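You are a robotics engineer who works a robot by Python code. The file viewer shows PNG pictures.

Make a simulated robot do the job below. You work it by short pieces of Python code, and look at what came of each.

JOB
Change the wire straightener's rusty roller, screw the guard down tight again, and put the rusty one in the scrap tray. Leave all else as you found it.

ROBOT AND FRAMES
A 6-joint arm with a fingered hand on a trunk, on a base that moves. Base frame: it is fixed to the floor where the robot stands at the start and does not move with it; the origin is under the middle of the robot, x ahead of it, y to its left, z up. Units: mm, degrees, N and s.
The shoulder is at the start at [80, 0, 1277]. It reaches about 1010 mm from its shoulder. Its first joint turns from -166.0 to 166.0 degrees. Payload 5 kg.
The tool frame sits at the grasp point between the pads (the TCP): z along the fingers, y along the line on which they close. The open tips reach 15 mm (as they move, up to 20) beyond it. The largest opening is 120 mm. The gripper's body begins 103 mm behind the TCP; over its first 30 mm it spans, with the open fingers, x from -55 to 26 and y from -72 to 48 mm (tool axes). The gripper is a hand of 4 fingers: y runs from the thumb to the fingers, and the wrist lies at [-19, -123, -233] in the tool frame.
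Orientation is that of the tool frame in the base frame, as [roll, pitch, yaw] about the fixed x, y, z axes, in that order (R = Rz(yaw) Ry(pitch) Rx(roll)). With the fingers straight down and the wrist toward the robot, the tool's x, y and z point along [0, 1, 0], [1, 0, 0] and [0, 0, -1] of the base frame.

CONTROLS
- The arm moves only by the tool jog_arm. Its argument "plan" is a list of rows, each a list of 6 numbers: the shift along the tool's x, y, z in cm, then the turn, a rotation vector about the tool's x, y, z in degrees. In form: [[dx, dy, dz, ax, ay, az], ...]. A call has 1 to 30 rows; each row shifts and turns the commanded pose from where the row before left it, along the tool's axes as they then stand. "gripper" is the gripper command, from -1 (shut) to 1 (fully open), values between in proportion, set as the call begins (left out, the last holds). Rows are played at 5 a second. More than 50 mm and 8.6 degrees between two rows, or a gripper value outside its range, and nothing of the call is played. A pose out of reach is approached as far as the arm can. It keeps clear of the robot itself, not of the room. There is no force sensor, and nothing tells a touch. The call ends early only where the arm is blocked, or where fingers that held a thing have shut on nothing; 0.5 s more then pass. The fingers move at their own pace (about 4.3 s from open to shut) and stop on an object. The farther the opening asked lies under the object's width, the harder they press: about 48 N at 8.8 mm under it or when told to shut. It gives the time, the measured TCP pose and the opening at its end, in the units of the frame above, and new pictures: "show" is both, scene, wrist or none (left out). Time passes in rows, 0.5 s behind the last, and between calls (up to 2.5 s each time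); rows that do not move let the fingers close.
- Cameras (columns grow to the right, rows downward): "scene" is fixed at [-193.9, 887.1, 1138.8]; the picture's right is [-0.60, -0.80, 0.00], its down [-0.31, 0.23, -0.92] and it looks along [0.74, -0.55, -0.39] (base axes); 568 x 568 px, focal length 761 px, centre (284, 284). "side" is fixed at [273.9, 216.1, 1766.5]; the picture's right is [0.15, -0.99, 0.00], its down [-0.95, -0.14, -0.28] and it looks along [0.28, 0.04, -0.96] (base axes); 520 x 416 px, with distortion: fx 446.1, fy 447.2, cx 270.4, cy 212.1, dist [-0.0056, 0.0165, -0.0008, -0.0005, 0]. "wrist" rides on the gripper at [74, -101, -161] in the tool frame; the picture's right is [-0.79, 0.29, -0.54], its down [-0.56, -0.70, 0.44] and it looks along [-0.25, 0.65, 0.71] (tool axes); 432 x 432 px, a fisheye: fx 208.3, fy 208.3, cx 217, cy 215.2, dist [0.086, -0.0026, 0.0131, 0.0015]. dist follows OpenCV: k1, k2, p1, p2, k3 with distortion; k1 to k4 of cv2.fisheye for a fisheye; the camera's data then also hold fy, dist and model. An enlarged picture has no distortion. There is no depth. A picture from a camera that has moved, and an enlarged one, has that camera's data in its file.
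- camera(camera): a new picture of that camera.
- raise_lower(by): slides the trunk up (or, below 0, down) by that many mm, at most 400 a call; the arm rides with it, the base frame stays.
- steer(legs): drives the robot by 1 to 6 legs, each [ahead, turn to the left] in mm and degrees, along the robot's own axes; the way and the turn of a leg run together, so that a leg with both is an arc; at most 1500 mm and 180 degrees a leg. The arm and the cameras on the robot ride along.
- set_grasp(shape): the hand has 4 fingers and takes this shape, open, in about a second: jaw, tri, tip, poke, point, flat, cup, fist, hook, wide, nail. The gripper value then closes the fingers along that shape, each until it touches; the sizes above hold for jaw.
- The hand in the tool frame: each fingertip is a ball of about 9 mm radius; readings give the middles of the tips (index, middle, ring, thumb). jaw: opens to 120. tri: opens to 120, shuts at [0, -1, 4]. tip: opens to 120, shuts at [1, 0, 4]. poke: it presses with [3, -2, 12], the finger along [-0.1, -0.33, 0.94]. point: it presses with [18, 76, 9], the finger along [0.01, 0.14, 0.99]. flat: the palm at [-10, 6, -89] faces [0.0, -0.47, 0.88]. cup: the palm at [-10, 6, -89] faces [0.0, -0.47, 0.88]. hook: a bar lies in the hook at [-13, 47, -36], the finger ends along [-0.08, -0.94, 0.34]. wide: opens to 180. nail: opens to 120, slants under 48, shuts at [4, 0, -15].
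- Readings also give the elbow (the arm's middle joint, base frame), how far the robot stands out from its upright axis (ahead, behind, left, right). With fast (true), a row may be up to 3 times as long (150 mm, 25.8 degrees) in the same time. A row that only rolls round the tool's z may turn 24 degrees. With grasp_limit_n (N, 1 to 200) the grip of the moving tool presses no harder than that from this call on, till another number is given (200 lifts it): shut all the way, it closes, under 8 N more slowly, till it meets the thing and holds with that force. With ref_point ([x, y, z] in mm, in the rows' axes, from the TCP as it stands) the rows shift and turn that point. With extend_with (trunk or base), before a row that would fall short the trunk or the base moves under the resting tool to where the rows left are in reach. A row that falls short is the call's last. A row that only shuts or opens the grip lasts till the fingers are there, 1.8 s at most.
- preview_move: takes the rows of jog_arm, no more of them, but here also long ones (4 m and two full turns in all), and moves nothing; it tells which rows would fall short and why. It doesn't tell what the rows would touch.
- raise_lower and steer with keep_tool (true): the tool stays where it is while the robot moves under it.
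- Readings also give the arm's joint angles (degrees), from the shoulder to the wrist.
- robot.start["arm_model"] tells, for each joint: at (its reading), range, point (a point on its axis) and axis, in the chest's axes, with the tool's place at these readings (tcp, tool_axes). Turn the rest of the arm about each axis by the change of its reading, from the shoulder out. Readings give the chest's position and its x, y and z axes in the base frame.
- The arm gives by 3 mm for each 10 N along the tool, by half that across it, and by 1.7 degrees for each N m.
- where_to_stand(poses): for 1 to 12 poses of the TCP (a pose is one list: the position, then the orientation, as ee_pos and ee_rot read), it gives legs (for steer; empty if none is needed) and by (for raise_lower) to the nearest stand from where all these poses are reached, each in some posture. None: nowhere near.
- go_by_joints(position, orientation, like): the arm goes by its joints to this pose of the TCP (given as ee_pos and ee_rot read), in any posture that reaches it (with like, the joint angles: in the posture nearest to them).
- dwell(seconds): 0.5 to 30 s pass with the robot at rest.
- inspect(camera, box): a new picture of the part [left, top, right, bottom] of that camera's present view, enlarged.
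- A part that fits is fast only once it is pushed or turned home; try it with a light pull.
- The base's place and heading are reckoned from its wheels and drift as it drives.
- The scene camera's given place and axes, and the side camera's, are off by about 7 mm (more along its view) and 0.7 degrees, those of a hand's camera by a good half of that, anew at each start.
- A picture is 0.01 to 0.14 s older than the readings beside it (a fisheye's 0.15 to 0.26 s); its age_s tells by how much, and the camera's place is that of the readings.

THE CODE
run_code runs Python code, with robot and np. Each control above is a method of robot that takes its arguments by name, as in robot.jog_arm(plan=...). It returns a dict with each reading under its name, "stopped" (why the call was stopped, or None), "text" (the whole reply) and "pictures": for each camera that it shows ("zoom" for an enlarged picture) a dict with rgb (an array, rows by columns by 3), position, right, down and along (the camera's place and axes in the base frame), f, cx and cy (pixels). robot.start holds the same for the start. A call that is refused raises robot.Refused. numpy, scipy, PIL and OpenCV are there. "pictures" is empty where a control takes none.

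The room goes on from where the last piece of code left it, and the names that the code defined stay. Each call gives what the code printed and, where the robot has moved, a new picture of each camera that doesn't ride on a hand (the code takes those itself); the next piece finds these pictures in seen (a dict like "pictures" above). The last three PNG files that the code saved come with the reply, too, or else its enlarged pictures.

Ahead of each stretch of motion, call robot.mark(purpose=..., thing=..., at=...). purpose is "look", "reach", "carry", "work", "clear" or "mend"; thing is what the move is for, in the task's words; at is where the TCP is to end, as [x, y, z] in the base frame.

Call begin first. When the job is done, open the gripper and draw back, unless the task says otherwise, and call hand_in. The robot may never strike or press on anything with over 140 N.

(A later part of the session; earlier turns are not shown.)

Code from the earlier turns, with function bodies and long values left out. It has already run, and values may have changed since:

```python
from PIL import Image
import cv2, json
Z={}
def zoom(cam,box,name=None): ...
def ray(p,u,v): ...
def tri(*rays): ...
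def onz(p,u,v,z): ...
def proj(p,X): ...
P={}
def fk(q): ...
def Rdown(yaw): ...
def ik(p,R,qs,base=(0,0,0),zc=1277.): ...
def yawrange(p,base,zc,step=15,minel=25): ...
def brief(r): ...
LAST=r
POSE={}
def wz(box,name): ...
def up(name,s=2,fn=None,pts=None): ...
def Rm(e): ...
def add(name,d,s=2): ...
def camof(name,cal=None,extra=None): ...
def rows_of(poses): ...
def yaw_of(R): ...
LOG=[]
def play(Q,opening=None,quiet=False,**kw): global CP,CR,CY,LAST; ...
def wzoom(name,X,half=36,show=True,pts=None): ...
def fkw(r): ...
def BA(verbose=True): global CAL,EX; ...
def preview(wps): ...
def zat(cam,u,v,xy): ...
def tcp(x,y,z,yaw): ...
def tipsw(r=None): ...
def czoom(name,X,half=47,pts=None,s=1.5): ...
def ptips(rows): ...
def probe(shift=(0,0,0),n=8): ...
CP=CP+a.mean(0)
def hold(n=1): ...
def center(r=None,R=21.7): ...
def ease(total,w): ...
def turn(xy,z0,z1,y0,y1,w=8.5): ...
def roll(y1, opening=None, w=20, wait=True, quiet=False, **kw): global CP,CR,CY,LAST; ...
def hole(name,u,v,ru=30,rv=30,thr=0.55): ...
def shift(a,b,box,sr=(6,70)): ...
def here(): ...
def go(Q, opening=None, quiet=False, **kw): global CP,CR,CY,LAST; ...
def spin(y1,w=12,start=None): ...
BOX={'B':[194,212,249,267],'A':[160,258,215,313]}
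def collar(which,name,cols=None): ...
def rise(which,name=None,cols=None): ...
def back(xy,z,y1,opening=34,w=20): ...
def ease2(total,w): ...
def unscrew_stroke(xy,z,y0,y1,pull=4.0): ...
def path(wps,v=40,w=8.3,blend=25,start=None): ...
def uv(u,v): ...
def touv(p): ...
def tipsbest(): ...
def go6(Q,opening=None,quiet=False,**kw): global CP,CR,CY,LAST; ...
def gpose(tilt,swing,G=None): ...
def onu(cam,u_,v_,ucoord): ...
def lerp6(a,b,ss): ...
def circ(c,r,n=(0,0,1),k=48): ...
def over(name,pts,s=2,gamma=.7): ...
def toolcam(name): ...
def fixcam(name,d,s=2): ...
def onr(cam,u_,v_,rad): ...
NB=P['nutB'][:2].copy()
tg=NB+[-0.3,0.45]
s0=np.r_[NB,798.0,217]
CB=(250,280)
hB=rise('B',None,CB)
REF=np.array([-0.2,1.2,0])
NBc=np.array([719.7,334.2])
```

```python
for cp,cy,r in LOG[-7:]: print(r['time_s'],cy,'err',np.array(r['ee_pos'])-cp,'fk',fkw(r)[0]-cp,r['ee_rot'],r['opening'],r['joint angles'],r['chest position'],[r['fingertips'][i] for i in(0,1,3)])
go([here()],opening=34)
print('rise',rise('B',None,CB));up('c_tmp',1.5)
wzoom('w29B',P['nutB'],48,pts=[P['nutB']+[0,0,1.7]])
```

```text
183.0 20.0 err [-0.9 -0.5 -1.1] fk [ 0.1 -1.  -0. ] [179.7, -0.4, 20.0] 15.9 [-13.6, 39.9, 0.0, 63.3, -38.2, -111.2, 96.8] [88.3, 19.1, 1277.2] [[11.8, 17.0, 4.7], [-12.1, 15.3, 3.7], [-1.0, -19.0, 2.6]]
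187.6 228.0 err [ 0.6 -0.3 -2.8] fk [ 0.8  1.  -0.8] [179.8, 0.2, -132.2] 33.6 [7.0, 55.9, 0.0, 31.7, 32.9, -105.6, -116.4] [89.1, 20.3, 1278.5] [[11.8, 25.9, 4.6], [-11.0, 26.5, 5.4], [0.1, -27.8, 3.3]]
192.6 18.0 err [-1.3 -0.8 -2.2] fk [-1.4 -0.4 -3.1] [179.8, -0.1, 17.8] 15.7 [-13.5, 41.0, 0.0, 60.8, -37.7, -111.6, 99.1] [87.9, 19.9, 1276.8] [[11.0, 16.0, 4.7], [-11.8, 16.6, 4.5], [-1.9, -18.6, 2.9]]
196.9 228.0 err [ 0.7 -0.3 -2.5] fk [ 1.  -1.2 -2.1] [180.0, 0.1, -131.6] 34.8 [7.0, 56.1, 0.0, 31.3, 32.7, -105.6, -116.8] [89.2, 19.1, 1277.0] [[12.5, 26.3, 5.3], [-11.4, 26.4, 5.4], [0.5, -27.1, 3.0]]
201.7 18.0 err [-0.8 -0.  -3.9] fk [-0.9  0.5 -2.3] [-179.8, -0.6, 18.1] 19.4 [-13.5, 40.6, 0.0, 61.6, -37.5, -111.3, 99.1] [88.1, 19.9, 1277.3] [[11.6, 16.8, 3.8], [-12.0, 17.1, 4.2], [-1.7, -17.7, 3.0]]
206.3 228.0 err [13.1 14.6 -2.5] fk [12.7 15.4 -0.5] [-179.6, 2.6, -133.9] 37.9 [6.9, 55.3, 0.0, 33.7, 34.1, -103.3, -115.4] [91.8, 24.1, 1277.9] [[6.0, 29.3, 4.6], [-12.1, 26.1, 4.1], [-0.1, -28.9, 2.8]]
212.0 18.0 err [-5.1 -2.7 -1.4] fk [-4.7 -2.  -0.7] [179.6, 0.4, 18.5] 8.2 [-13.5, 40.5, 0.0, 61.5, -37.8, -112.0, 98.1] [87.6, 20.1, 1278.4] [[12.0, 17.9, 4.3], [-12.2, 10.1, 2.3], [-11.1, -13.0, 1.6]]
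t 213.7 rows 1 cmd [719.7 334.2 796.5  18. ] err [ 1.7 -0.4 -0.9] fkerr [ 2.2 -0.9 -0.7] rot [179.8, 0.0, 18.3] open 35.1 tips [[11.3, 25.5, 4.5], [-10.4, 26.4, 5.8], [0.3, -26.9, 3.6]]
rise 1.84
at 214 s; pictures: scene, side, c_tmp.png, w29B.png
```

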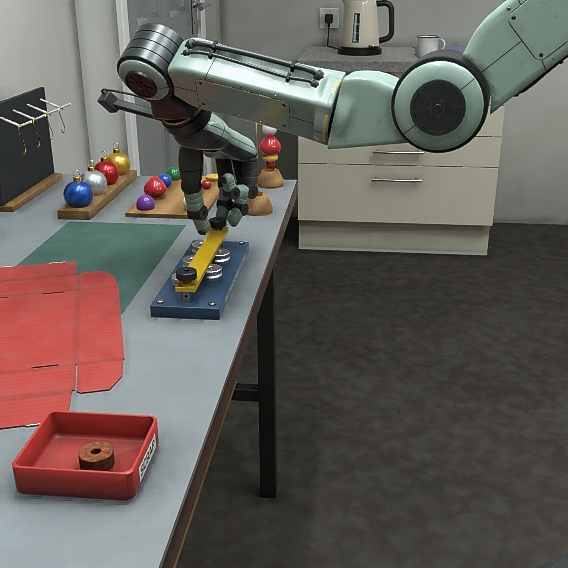

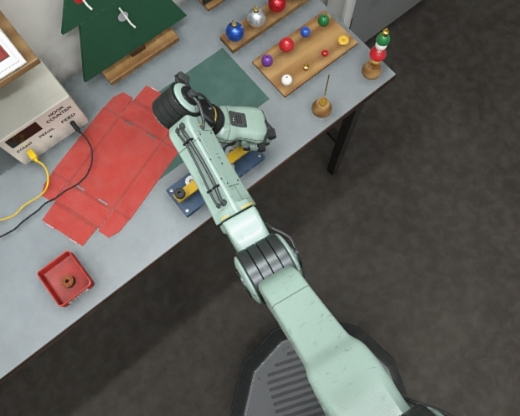

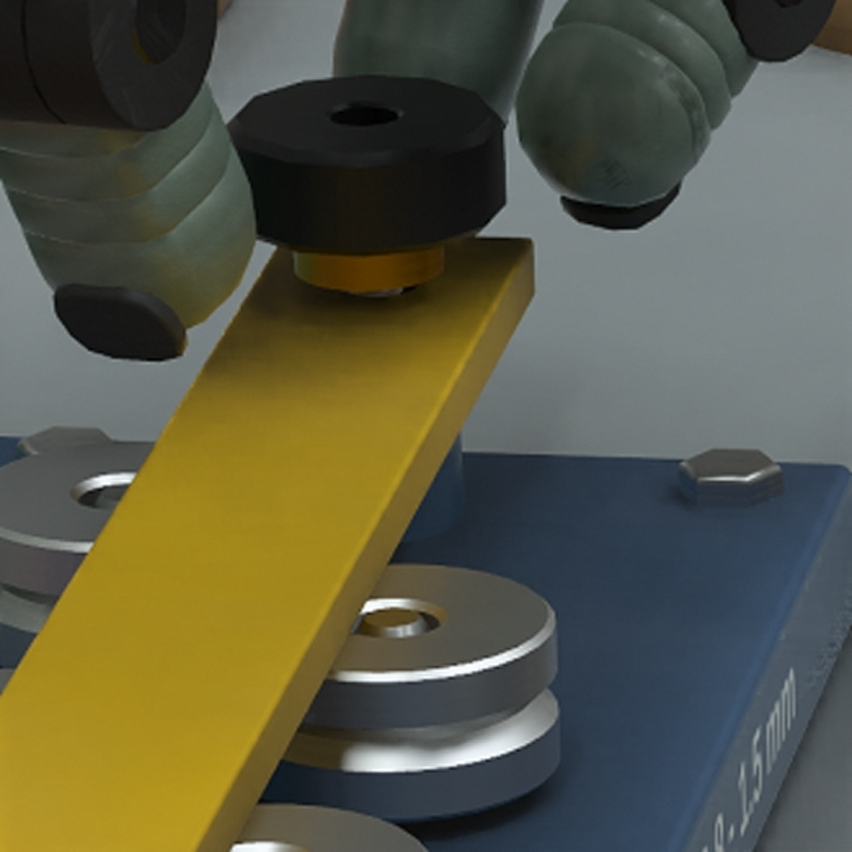

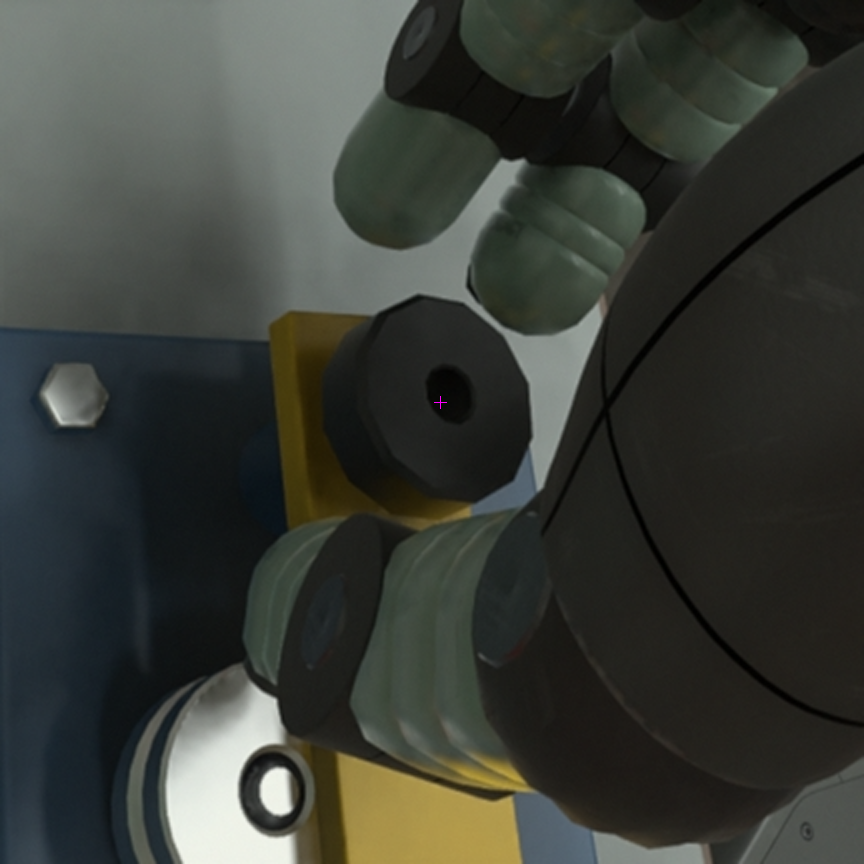

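```python
def back2(xy,z,y1,opening=35,w=15,lift=5,wait=True):
    h=here();sg=np.sign(y1-h[3]);s=np.r_[xy,z+lift,h[3]+5*sg];e=y1-12*sg
    n=int(np.ceil((abs(e-s[3])-22)/w));ys=s[3]+sg*np.cumsum([11]+[(abs(e-s[3])-22)/n]*n+[11])
    Q=([h] if wait else [])+[s]+[np.r_[s[:3],y] for y in ys]+[np.r_[xy,z+lift*.45,y1-4*sg],np.r_[xy,z,y1]]
    r=go(Q,opening=opening,quiet=True);err=(np.array(r['ee_pos'])+fkw(r)[0])/2-CP;print('back err',err)
    assert np.linalg.norm(err[:2])<3
back2(NBc,795.4+1.84,209,wait=False);hB=1.84
go([here()]+spin(29,12),opening=6,grasp_limit_n=22)
hB=rise('B',None,CB);print('rise',hB);up('c_tmp',1.5)
```

```text
back err [ 1.7 -0.3 -0.9]
t 222.0 rows 18 cmd [719.7 334.2 797.2  29. ] err [-0.7 -0.8 -1.7] fkerr [-1.6 -0.7 -1.5] rot [179.7, -0.2, 29.0] open 18.0 tips [[10.7, 16.3, 4.1], [-10.2, 15.6, 3.6], [-2.2, -19.5, 3.4]]
rise 1.35
at 222 s; pictures: scene, side, c_tmp.png
```

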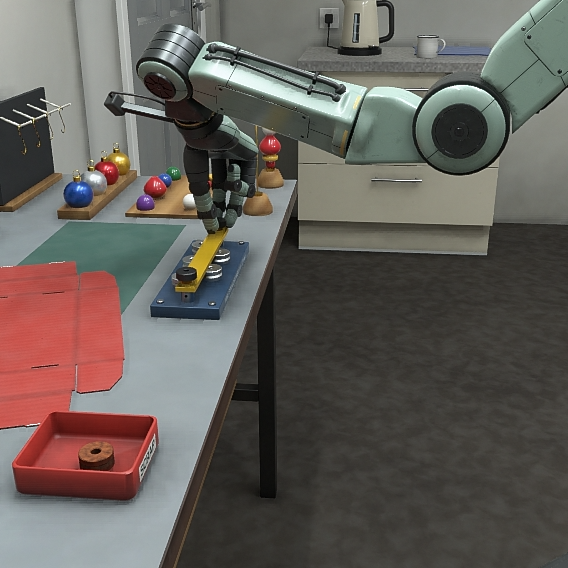

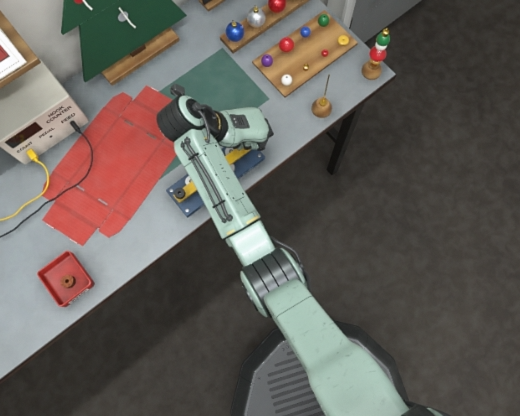

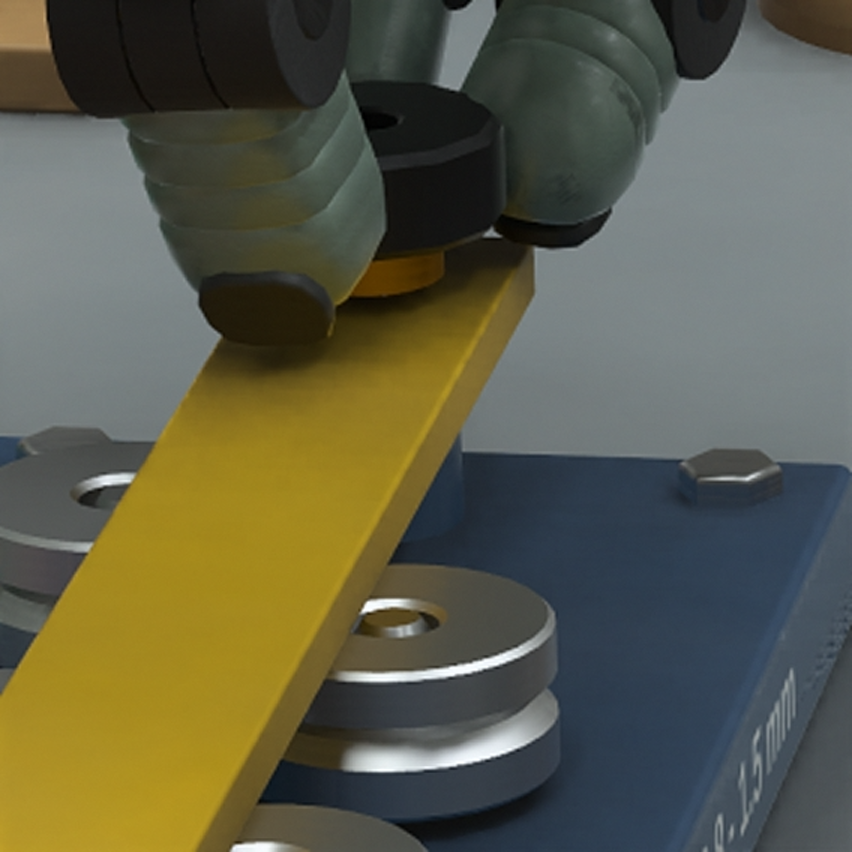

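```python
REF=np.array([0.3,1.2,0]);NBc=np.array([719.2,334.0]);CB=(262,286)
for i in range(2):
    back2(NBc,795.6+hB,209)
    go([here()]+spin(29,11),opening=6,grasp_limit_n=22)
    hB=rise('B',None,CB);print('rise',hB)
    assert abs(LAST['fingertips'][3][0])<4
up('c_tmp',1.5)
```

```text
back err [ 0.5  0.8 -0.2]
t 231.4 rows 19 cmd [719.2 334.  797.   29. ] err [-0.2 -0.2 -2.8] fkerr [-0.2 -1.3 -2.2] rot [179.8, -0.4, 29.3] open 18.6 tips [[11.9, 16.0, 4.9], [-11.2, 14.6, 4.6], [-0.6, -18.7, 1.8]]
rise 0.85
back err [ 0.7 -1.4 -1.4]
t 240.6 rows 19 cmd [719.2 334.  796.5  29. ] err [ 0.4  0.6 -3. ] fkerr [-0.6  1.2 -1. ] rot [-179.8, 0.0, 29.2] open 19.7 tips [[11.2, 18.1, 4.1], [-11.8, 17.4, 4.0], [-2.3, -18.6, 3.4]]
rise 0.34
at 241 s; pictures: scene, side, c_tmp.png
```

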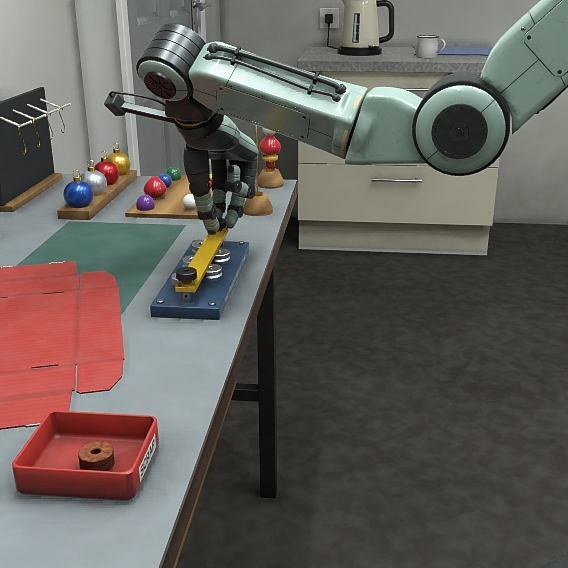

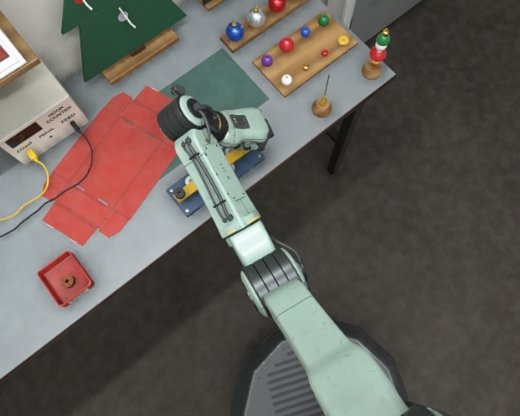

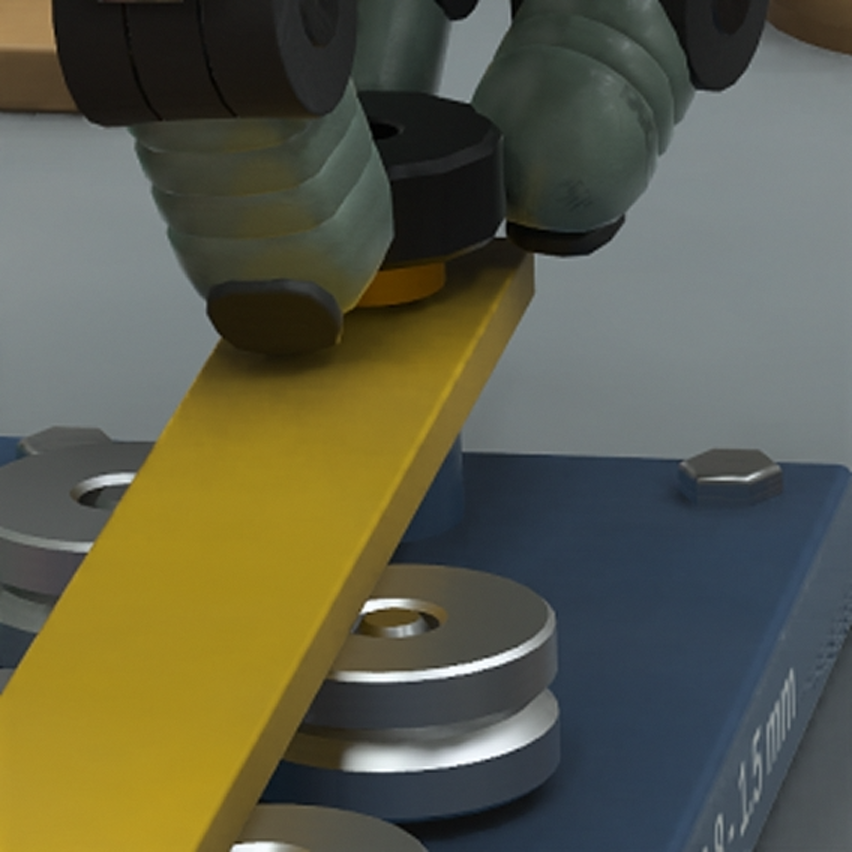

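```python
def nutview(name,X,zt):
    r=robot.inspect(camera="wrist",box=[182,222,254,294]);Z[name]=r['pictures']['zoom'];POSE[name]=(np.array(LAST['ee_pos']),np.array(LAST['ee_rot']))
    c=camof(name);g=(np.arange(440)-219.5)/11
    XX,YY=np.meshgrid(g,-g);pts=np.stack([X[0]+XX.ravel(),X[1]+YY.ravel(),np.full(XX.size,zt-.5)],1)
    m=proj(c,pts).astype(np.float32).reshape(440,440,2)
    im=cv2.remap(Z[name]['rgb'],m[...,0],m[...,1],cv2.INTER_CUBIC)
    return (255*np.clip(im/150.,0,1)**.6).astype(np.uint8)
robot.mark(purpose="work",thing="guard's right thumb nut (tighten)",at=[*map(float,NBc),795.])
back2(NBc,795.9,188)
go([here()]+spin(80,9)+[np.r_[NBc,795.6,y] for y in (76,72,68,64)],opening=0,grasp_limit_n=48)
VW=[nutview('w30B',NB,793.3)]
print('rise',rise('B',None,(200,215)) if False else '');zoom('scene',BOX['B'],'c_tmp');up('c_tmp',1.5)
Image.fromarray(np.hstack(VW)).resize((880,880)).save('nv.png')
```

```text
back err [ 1.1 -0.2  0. ]
t 250.1 rows 19 cmd [719.2 334.  795.6  64. ] err [-6.2 -4.2 -1.7] fkerr [-6.  -4.3 -1.2] rot [179.9, -0.5, 64.2] open 4.8 tips [[16.5, 19.7, 5.7], [-11.3, -4.8, -5.0], [2.7, -15.3, 2.3]]
rise
at 250 s; pictures: scene, side, c_tmp.png, nv.png
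```

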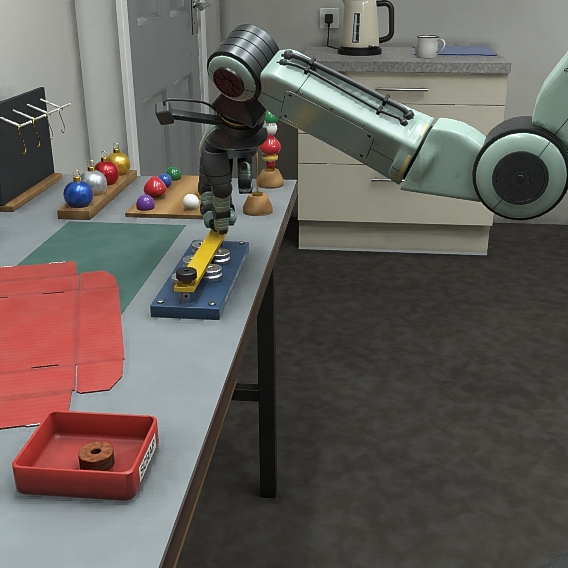

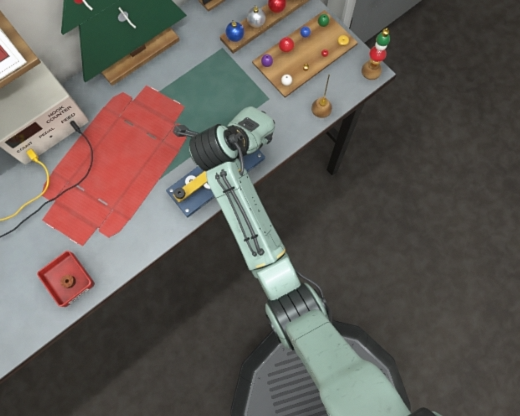

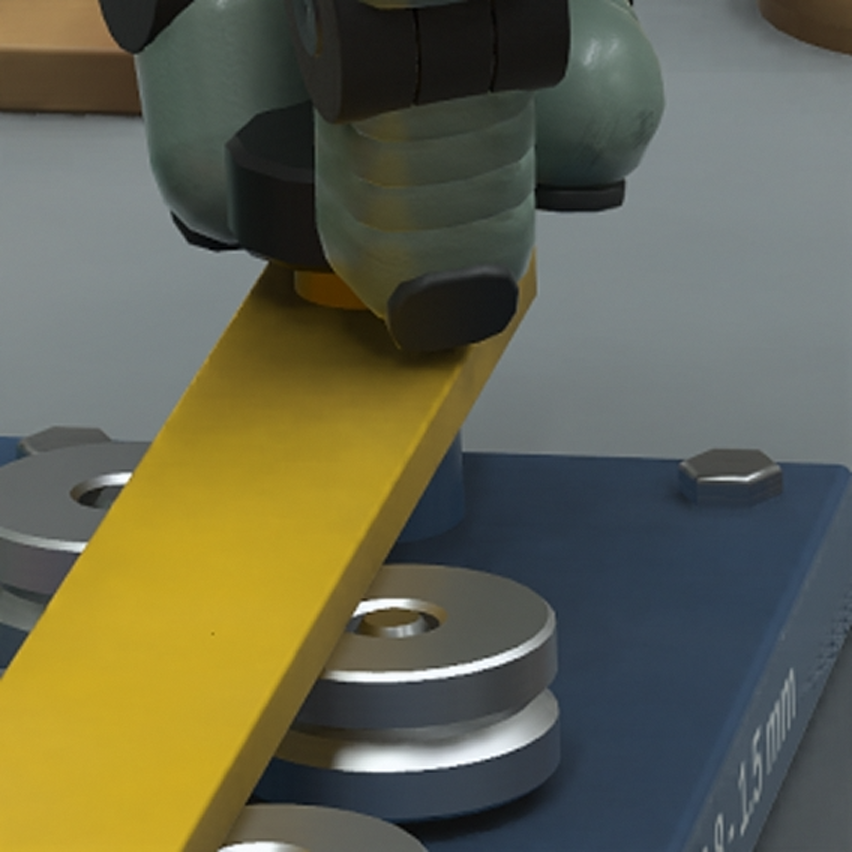

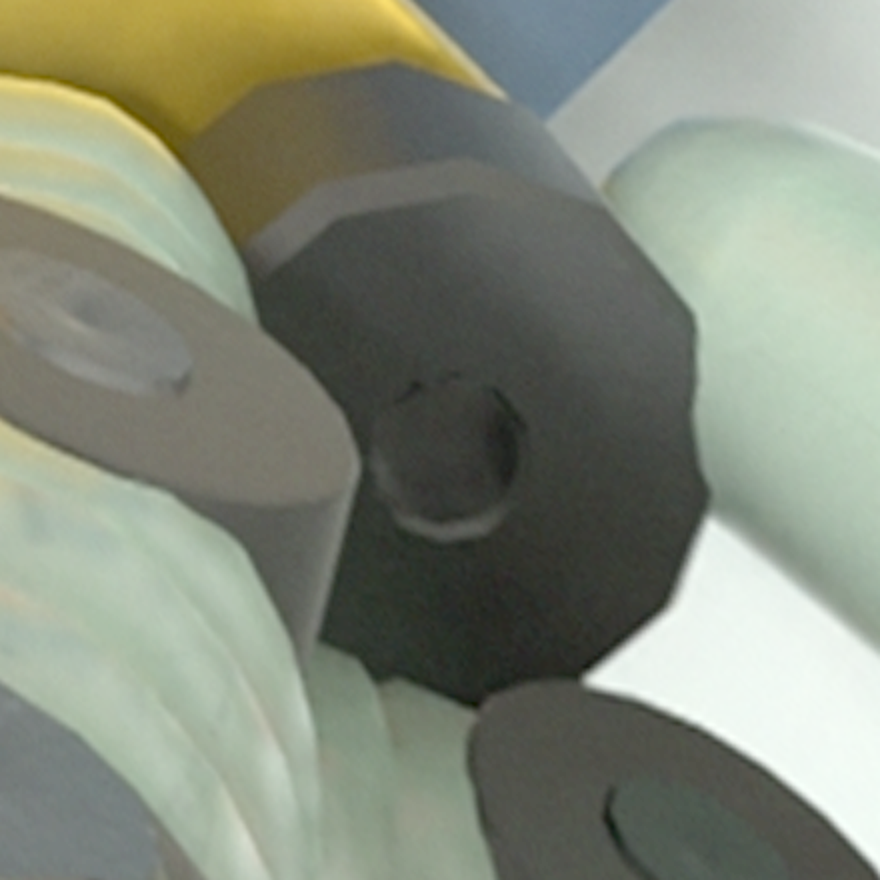

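```python
robot.mark(purpose="mend",thing="guard's right thumb nut (grip anew)",at=[*map(float,NBc),794.])
go([here()],opening=35,grasp_limit_n=30)
VW.append(nutview('w31B',NB,793.3))
zoom('scene',BOX['B'],'c_tmp');up('c_tmp',1.5)
print('rise',rise('B','c_tmp',(205,230)))
def rect(name,X,zt):
    c=camof(name);g=(np.arange(440)-219.5)/11
    XX,YY=np.meshgrid(g,-g);pts=np.stack([X[0]+XX.ravel(),X[1]+YY.ravel(),np.full(XX.size,zt-.5)],1)
    m=proj(c,pts).astype(np.float32).reshape(440,440,2)
    im=cv2.remap(Z[name]['rgb'],m[...,0],m[...,1],cv2.INTER_CUBIC)
    return (255*np.clip(im/150.,0,1)**.6).astype(np.uint8)
Image.fromarray(np.hstack([rect('w3B',NB,793.3)]+VW)).save('nv.png')
```

```text
t 251.8 rows 1 cmd [719.2 334.  795.6  64. ] err [ 2.8  0.1 -0.9] fkerr [ 1.  -1.  -2.1] rot [179.9, -0.1, 64.0] open 36.9 tips [[11.2, 27.1, 5.2], [-12.2, 27.8, 5.7], [-0.3, -27.9, 3.8]]
Traceback (most recent call last):
  File "code60", line 6, in <module>
    print('rise',rise('B','c_tmp',(205,230)))
                 ~~~~^^^^^^^^^^^^^^^^^^^^^^^
  File "code21", line 12, in rise
    return round(float((collar(which,name,cols)-collar(which,ref,cols))/k),2)
                        ~~~~~~^^^^^^^^^^^^^^^^^
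  File "code21", line 7, in collar
    i=np.argmax(pr>45);top=pr[i:i+8].max();lo=pr[max(i-10,0):i].min();h=(top+lo)/2
                                              ~~~~~~~~~~~~~~~~~~~~~^^
ValueError: zero-size array to reduction operation minimum which has no identity
at 252 s; pictures: scene, side, c_tmp.png
```

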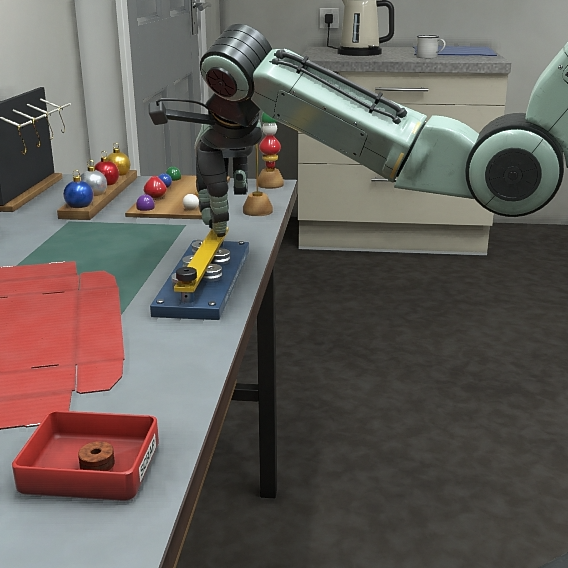

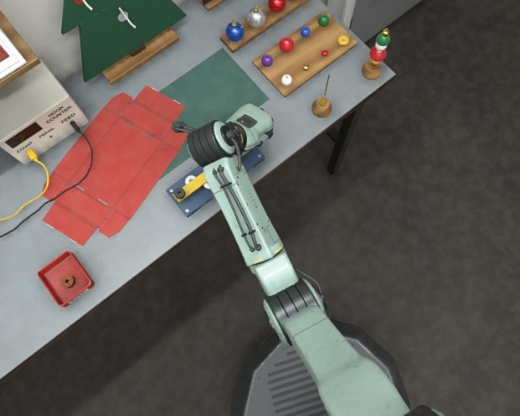

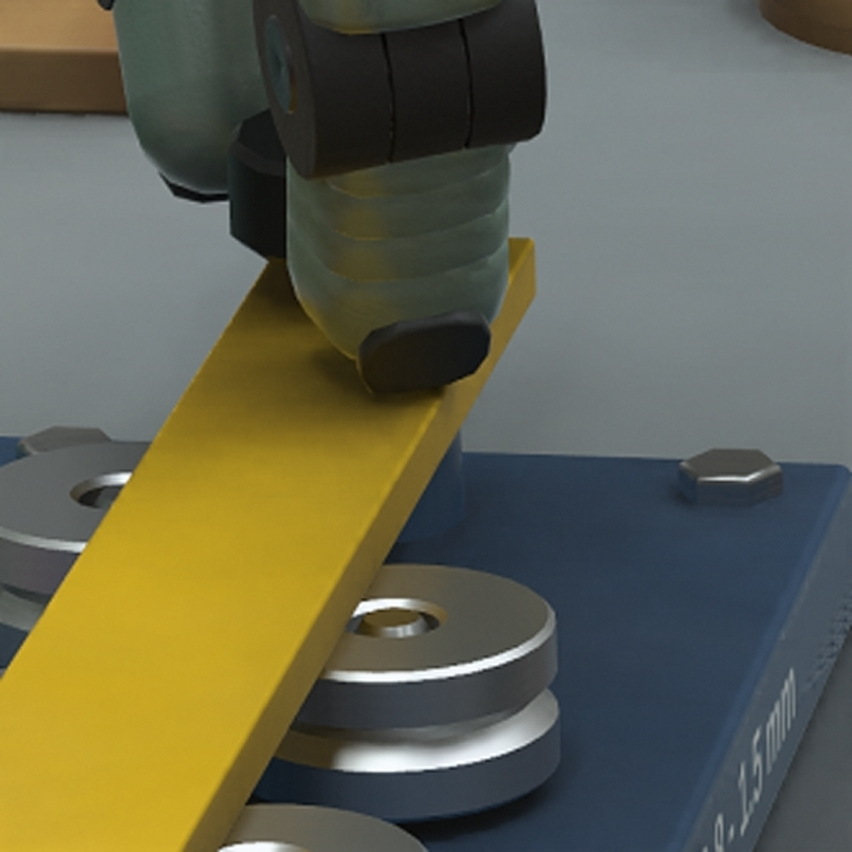

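```python
def rect(name,X,zt):
    c=camof(name);g=(np.arange(440)-219.5)/11
    XX,YY=np.meshgrid(g,-g);pts=np.stack([X[0]+XX.ravel(),X[1]+YY.ravel(),np.full(XX.size,zt-.5)],1)
    m=proj(c,pts).astype(np.float32).reshape(440,440,2)
    im=cv2.remap(Z[name]['rgb'],m[...,0],m[...,1],cv2.INTER_CUBIC)
    return (255*np.clip(im/150.,0,1)**.6).astype(np.uint8)
REF=np.array([-0.2,1.2,0]);NBc=np.array([719.3,334.0])
back2(NBc,794.0,160,wait=False,lift=6)
VW.append(nutview('w32B',NB,793.3))
zoom('scene',BOX['B'],'c_B32')
print('rise',rise('B','c_B32',(225,275)))
def cmpB(names,box=(40,230,130,360),s=2):
    a=np.hstack([Z[n]['rgb'][box[0]:box[1],box[2]:box[3]] for n in names]).astype(float)
    im=Image.fromarray((255*(a/255)**.6).astype(np.uint8));im.resize((int(im.width*s),int(im.height*s)),Image.LANCZOS).save('cmp.png')
up('c_B32',1.5);cmpB(['c_B','c_B32'],s=3)
Image.fromarray(np.hstack([rect('w3B',NB,793.3)]+VW[-2:])).save('nv.png')
```

```text
back err [ 0.8  0.  -0.1]
rise 0.2
at 254 s; pictures: scene, side, c_B32.png, cmp.png, nv.png
```

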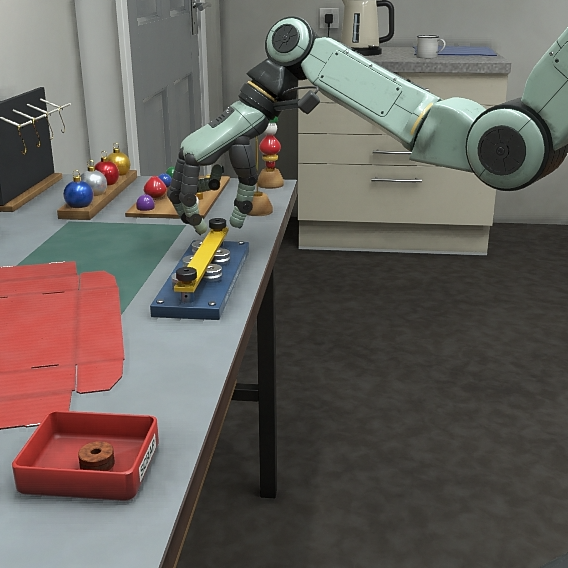

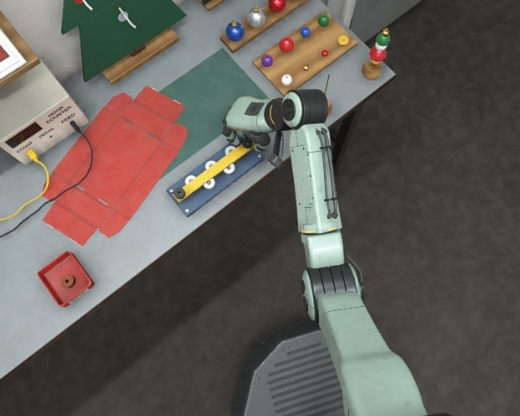

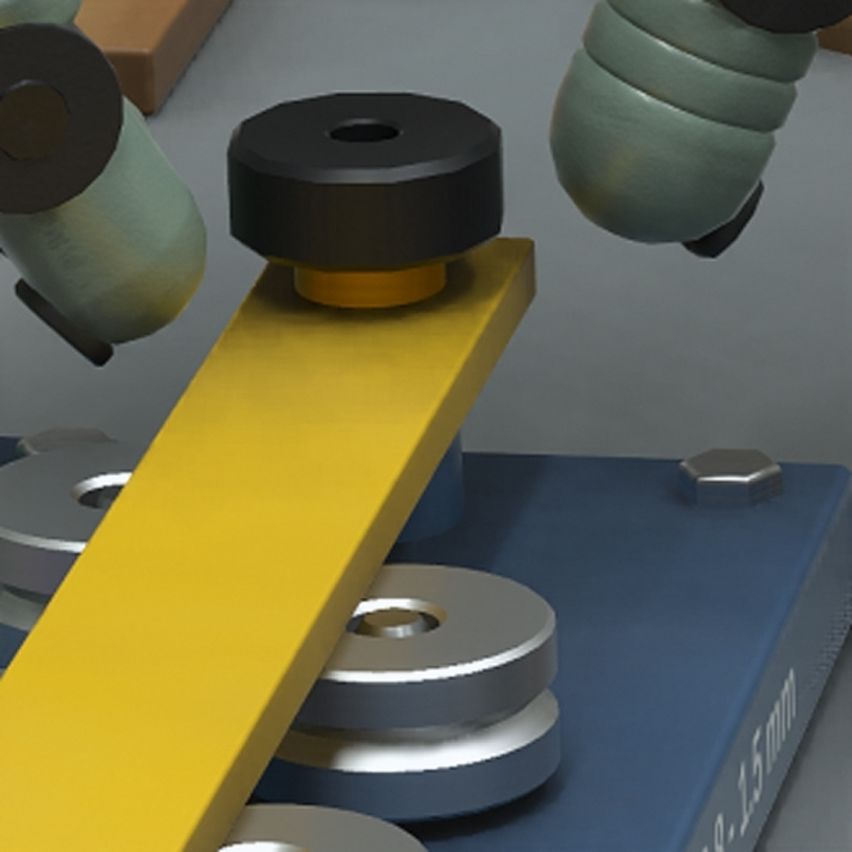

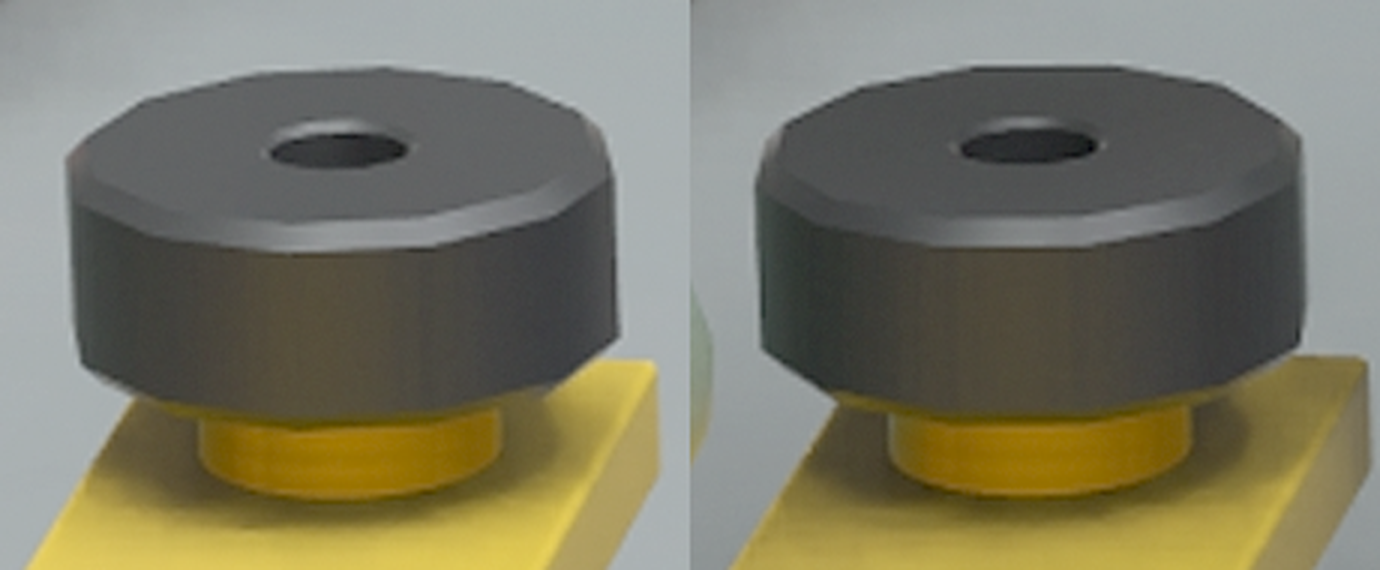

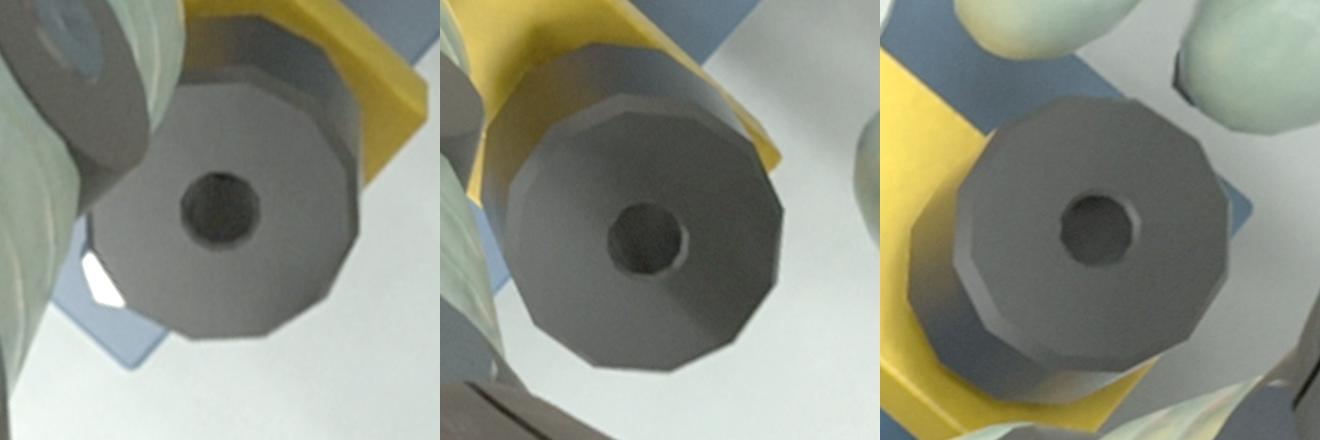

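```python
robot.mark(purpose="work",thing="guard's right thumb nut (tighten)",at=[*map(float,NBc),794.])
go([here()],opening=4,grasp_limit_n=36);print(center())
VW=[nutview('w33B',NB,793.3)]
assert LAST['opening']>11
go(spin(85,7));print(center())
VW.append(nutview('w34B',NB,793.3))
zoom('scene',BOX['B'],'c_B34');cmpB(['c_B','c_B34'],s=3)
Image.fromarray(np.hstack(VW)).save('nv.png')
def sbs(names,fn='sbs.png'): Image.fromarray((255*np.clip(np.hstack([Z[n]['rgb'] for n in names])/200.,0,1)**.6).astype(np.uint8)).resize((648*len(names),648)).save(fn)
sbs(['w33B','w34B'])
```

```text
t 255.6 rows 1 cmd [719.3 334.  794.  160. ] err [ 2.9 -1.7  0.2] fkerr [ 3.2 -2.7 -0.8] rot [179.5, 0.3, 159.3] open 11.3 tips [[14.5, 19.0, 6.1], [-10.8, 10.8, 3.2], [2.0, -16.7, 3.1]]
(array([6.1, 1.9]), np.float64(19.05), array([716.6, 335.2, 790.1]))
t 258.5 rows 12 cmd [719.3 334.  794.   85. ] err [ 0.1 -1.9 -0.6] fkerr [ 0.2 -2.5  0. ] rot [179.6, -0.2, 85.1] open 10.6 tips [[7.0, 18.9, 5.7], [-12.5, 11.8, 2.7], [-6.3, -17.2, 2.9]]
(array([ 2.9, -0.1]), np.float64(19.42), array([718.4, 335.3, 789.6]))
at 258 s; pictures: scene, side, cmp.png, nv.png, sbs.png
```

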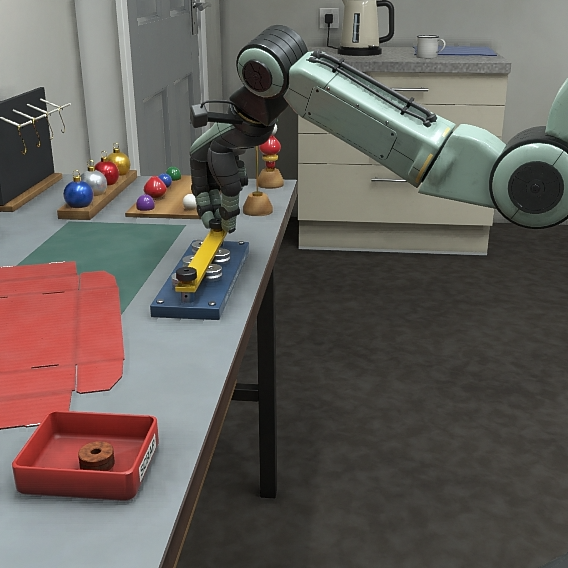

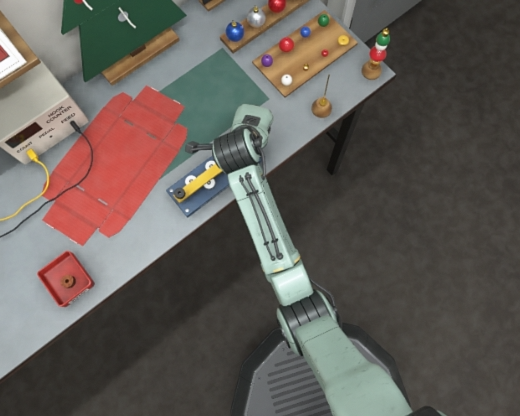

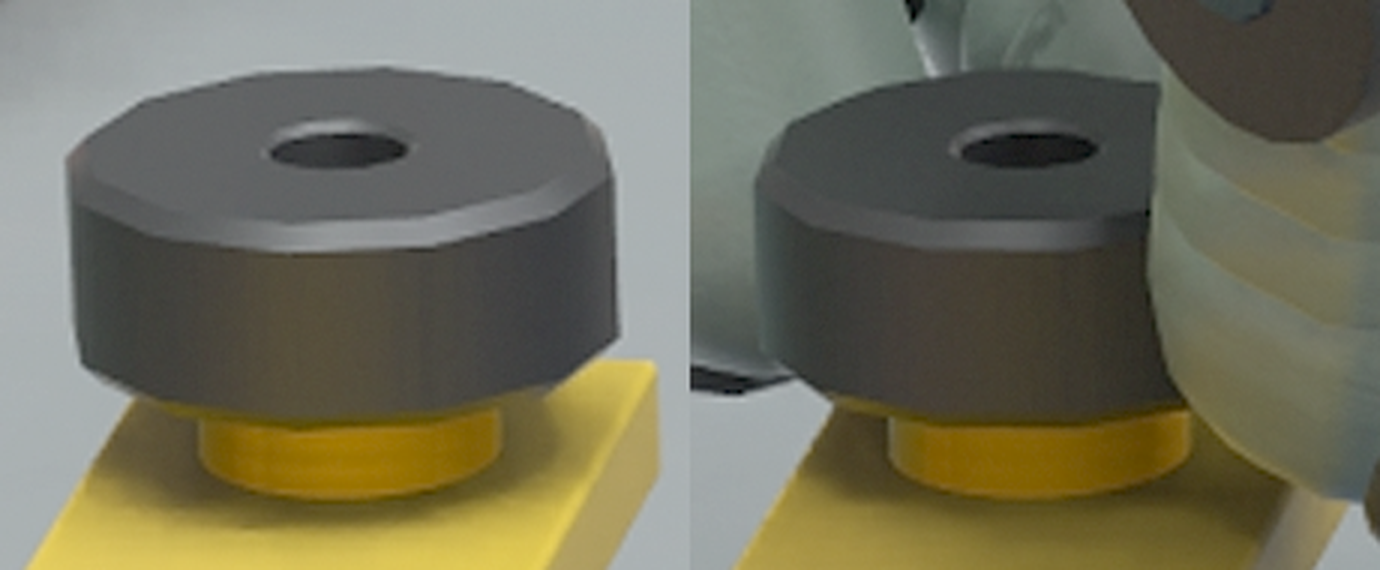

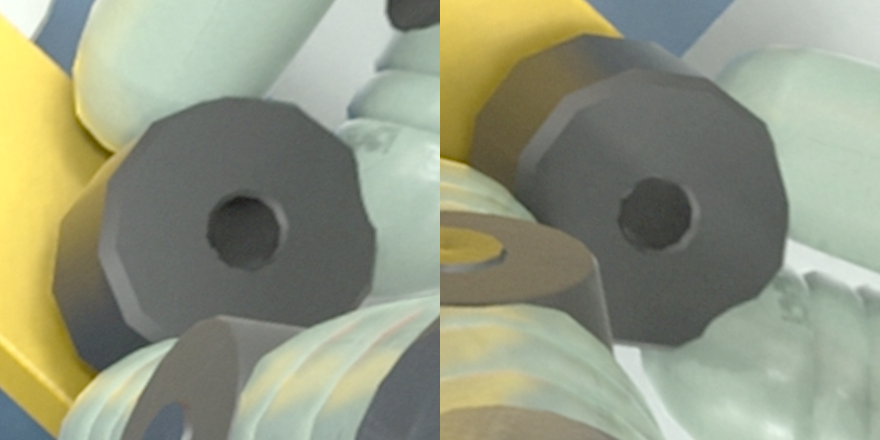

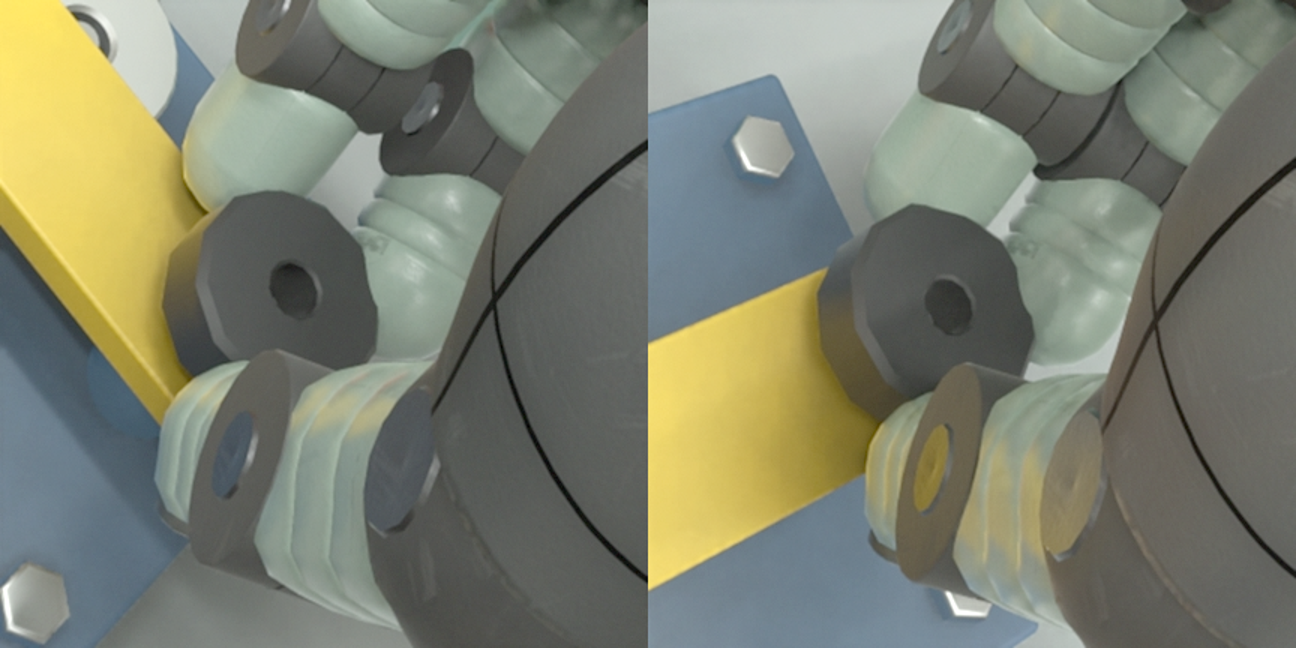

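```python
def edge(name,c0,c1,v0,v1,ch=None):
    im=Z[name]['rgb'].astype(float);g=im.mean(2) if ch is None else im[...,0]-im[...,2]
    pr=g[v0:v1,c0:c1].mean(1);d=np.abs(np.diff(pr));j=d.argmax();s=slice(max(j-3,0),j+4);w=d[s]**2
    return v0+(np.arange(len(d))[s]*w).sum()/w.sum()
def hts(name,ref='c_B'):
    E=[(232,254,78,88),(232,254,91,101),(215,265,174,188,'rb')] if ref=='c_B' else [(260,286,122,138),(260,286,144,158),(245,310,244,262,'rb')]
    k=6.8 if ref=='c_B' else 7.9
    return [round((edge(ref,*e)-edge(name,*e))/k,3) for e in E]
zoom('scene',BOX['B'],'c_B34b')
for n in ('c_B1','c_B32','c_B34','c_B34b'): print(n,hts(n))
```

```text
c_B1 [np.float64(0.442), np.float64(0.491), np.float64(0.473)]
c_B32 [np.float64(0.219), np.float64(0.248), np.float64(0.186)]
c_B34 [np.float64(-0.031), np.float64(0.021), np.float64(0.033)]
c_B34b [np.float64(-0.031), np.float64(0.018), np.float64(0.031)]
at 258 s; pictures: 295_zoom.png
```

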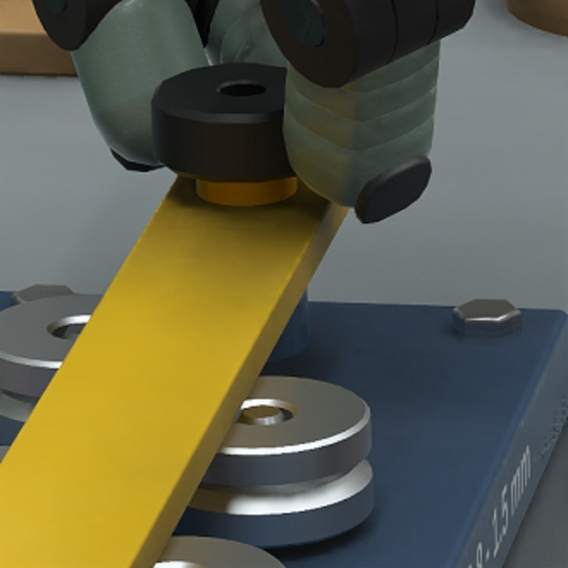

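```python
from scipy.ndimage import map_coordinates
from scipy.optimize import minimize
def phase(name,X,zt):
    # angle of the twelve-sided knob, from its edges in a picture
    c=camof(name);g=cv2.GaussianBlur(np.sqrt(Z[name]['rgb'].astype(np.float32).mean(2)),(0,0),1.0)
    gy,gx=np.gradient(g);vd=c['position'][:2]-X[:2];vd/=np.linalg.norm(vd);t=np.linspace(.08,.92,12)[:,None]
    def sc(ph,dx,dy):
        s=0;a=np.radians(ph+30*np.arange(13));E=np.stack([np.cos(a),np.sin(a)],1)
        for r,dz,front in((12,0,False),(13,-1,True),(13,-9,True)):
            px=proj(c,np.c_[X[0]+dx+r*E[:,0],X[1]+dy+r*E[:,1],np.full(13,zt+dz)])
            for i in range(12):
                if front and (E[i]+E[i+1])@vd<0.2: continue
                q=px[i]+t*(px[i+1]-px[i]);d=px[i+1]-px[i];n=np.array([-d[1],d[0]])/np.linalg.norm(d)
                v=map_coordinates(gx,q.T[::-1],order=1)*n[0]+map_coordinates(gy,q.T[::-1],order=1)*n[1]
                s+=np.sqrt(np.minimum(np.abs(v),.25)).mean()
        return s
    # centre from the dark bore
    im=rect(name,X,zt+.5).mean(2);k=cv2.blur(im.astype(np.float32),(45,45))[170:270,170:270];j,i=np.unravel_index(k.argmin(),k.shape)
    d0=((i+170-219.5)/11,-(j+170-219.5)/11) if name[0]=='w' else (0,0)
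    R=[minimize(lambda x:-sc(x[0]*10,x[1],x[2]),[p/10,*d0],method='Nelder-Mead',options=dict(xatol=.01,fatol=.002,initial_simplex=np.array([p/10,*d0])+np.vstack([np.zeros(3),np.eye(3)*.3]))) for p in range(0,30,5)]
    R.sort(key=lambda r:r.fun);return [(round(float(r.x[0]*10%30),1),round(float(-r.fun),2)) for r in R[:3]]
for n in ('c_B','w3B','c_B32','w32B','c_B34','w34B'): print(n,phase(n,NB,793.25+(.2 if '32' in n else 0)))
go([np.r_[NBc,794,y] for y in (82,79,76,73)]);print(center())
VW.append(nutview('w35B',NB,793.3));zoom('scene',BOX['B'],'c_B35')
for n in ('c_B35','w35B'): print(n,phase(n,NB,793.25))
cmpB(['c_B34','c_B35'],s=3);Image.fromarray(np.hstack(VW)).save('nv.png');sbs(['w34B','w35B'])
```

```text
c_B [(20.0, 10.87), (20.0, 10.87), (20.0, 10.87)]
w3B [(14.9, 9.31), (14.9, 9.31), (15.1, 9.3)]
c_B32 [(8.1, 10.77), (8.1, 10.77), (7.3, 10.76)]
w32B [(11.6, 9.93), (11.7, 9.93), (11.8, 9.93)]
c_B34 [(20.4, 8.11), (20.2, 8.01), (2.7, 7.94)]
w34B [(11.2, 8.67), (11.6, 8.63), (11.6, 8.63)]
t 259.8 rows 4 cmd [719.3 334.  794.   73. ] err [-0.  -5.4 -1.5] fkerr [ 1.1 -5.8 -1.4] rot [179.8, 0.3, 73.1] open 8.9 tips [[14.2, 15.0, 4.1], [-12.6, 7.1, 2.7], [-8.9, -14.4, 0.8]]
(array([ 4.4, -1. ]), np.float64(18.82), array([718.5, 333.6, 789.9]))
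c_B35 [(20.4, 8.38), (20.7, 8.37), (6.8, 8.07)]
w35B [(29.5, 8.7), (29.5, 8.7), (17.6, 8.64)]
at 260 s; pictures: scene, side, cmp.png, nv.png, sbs.png
```

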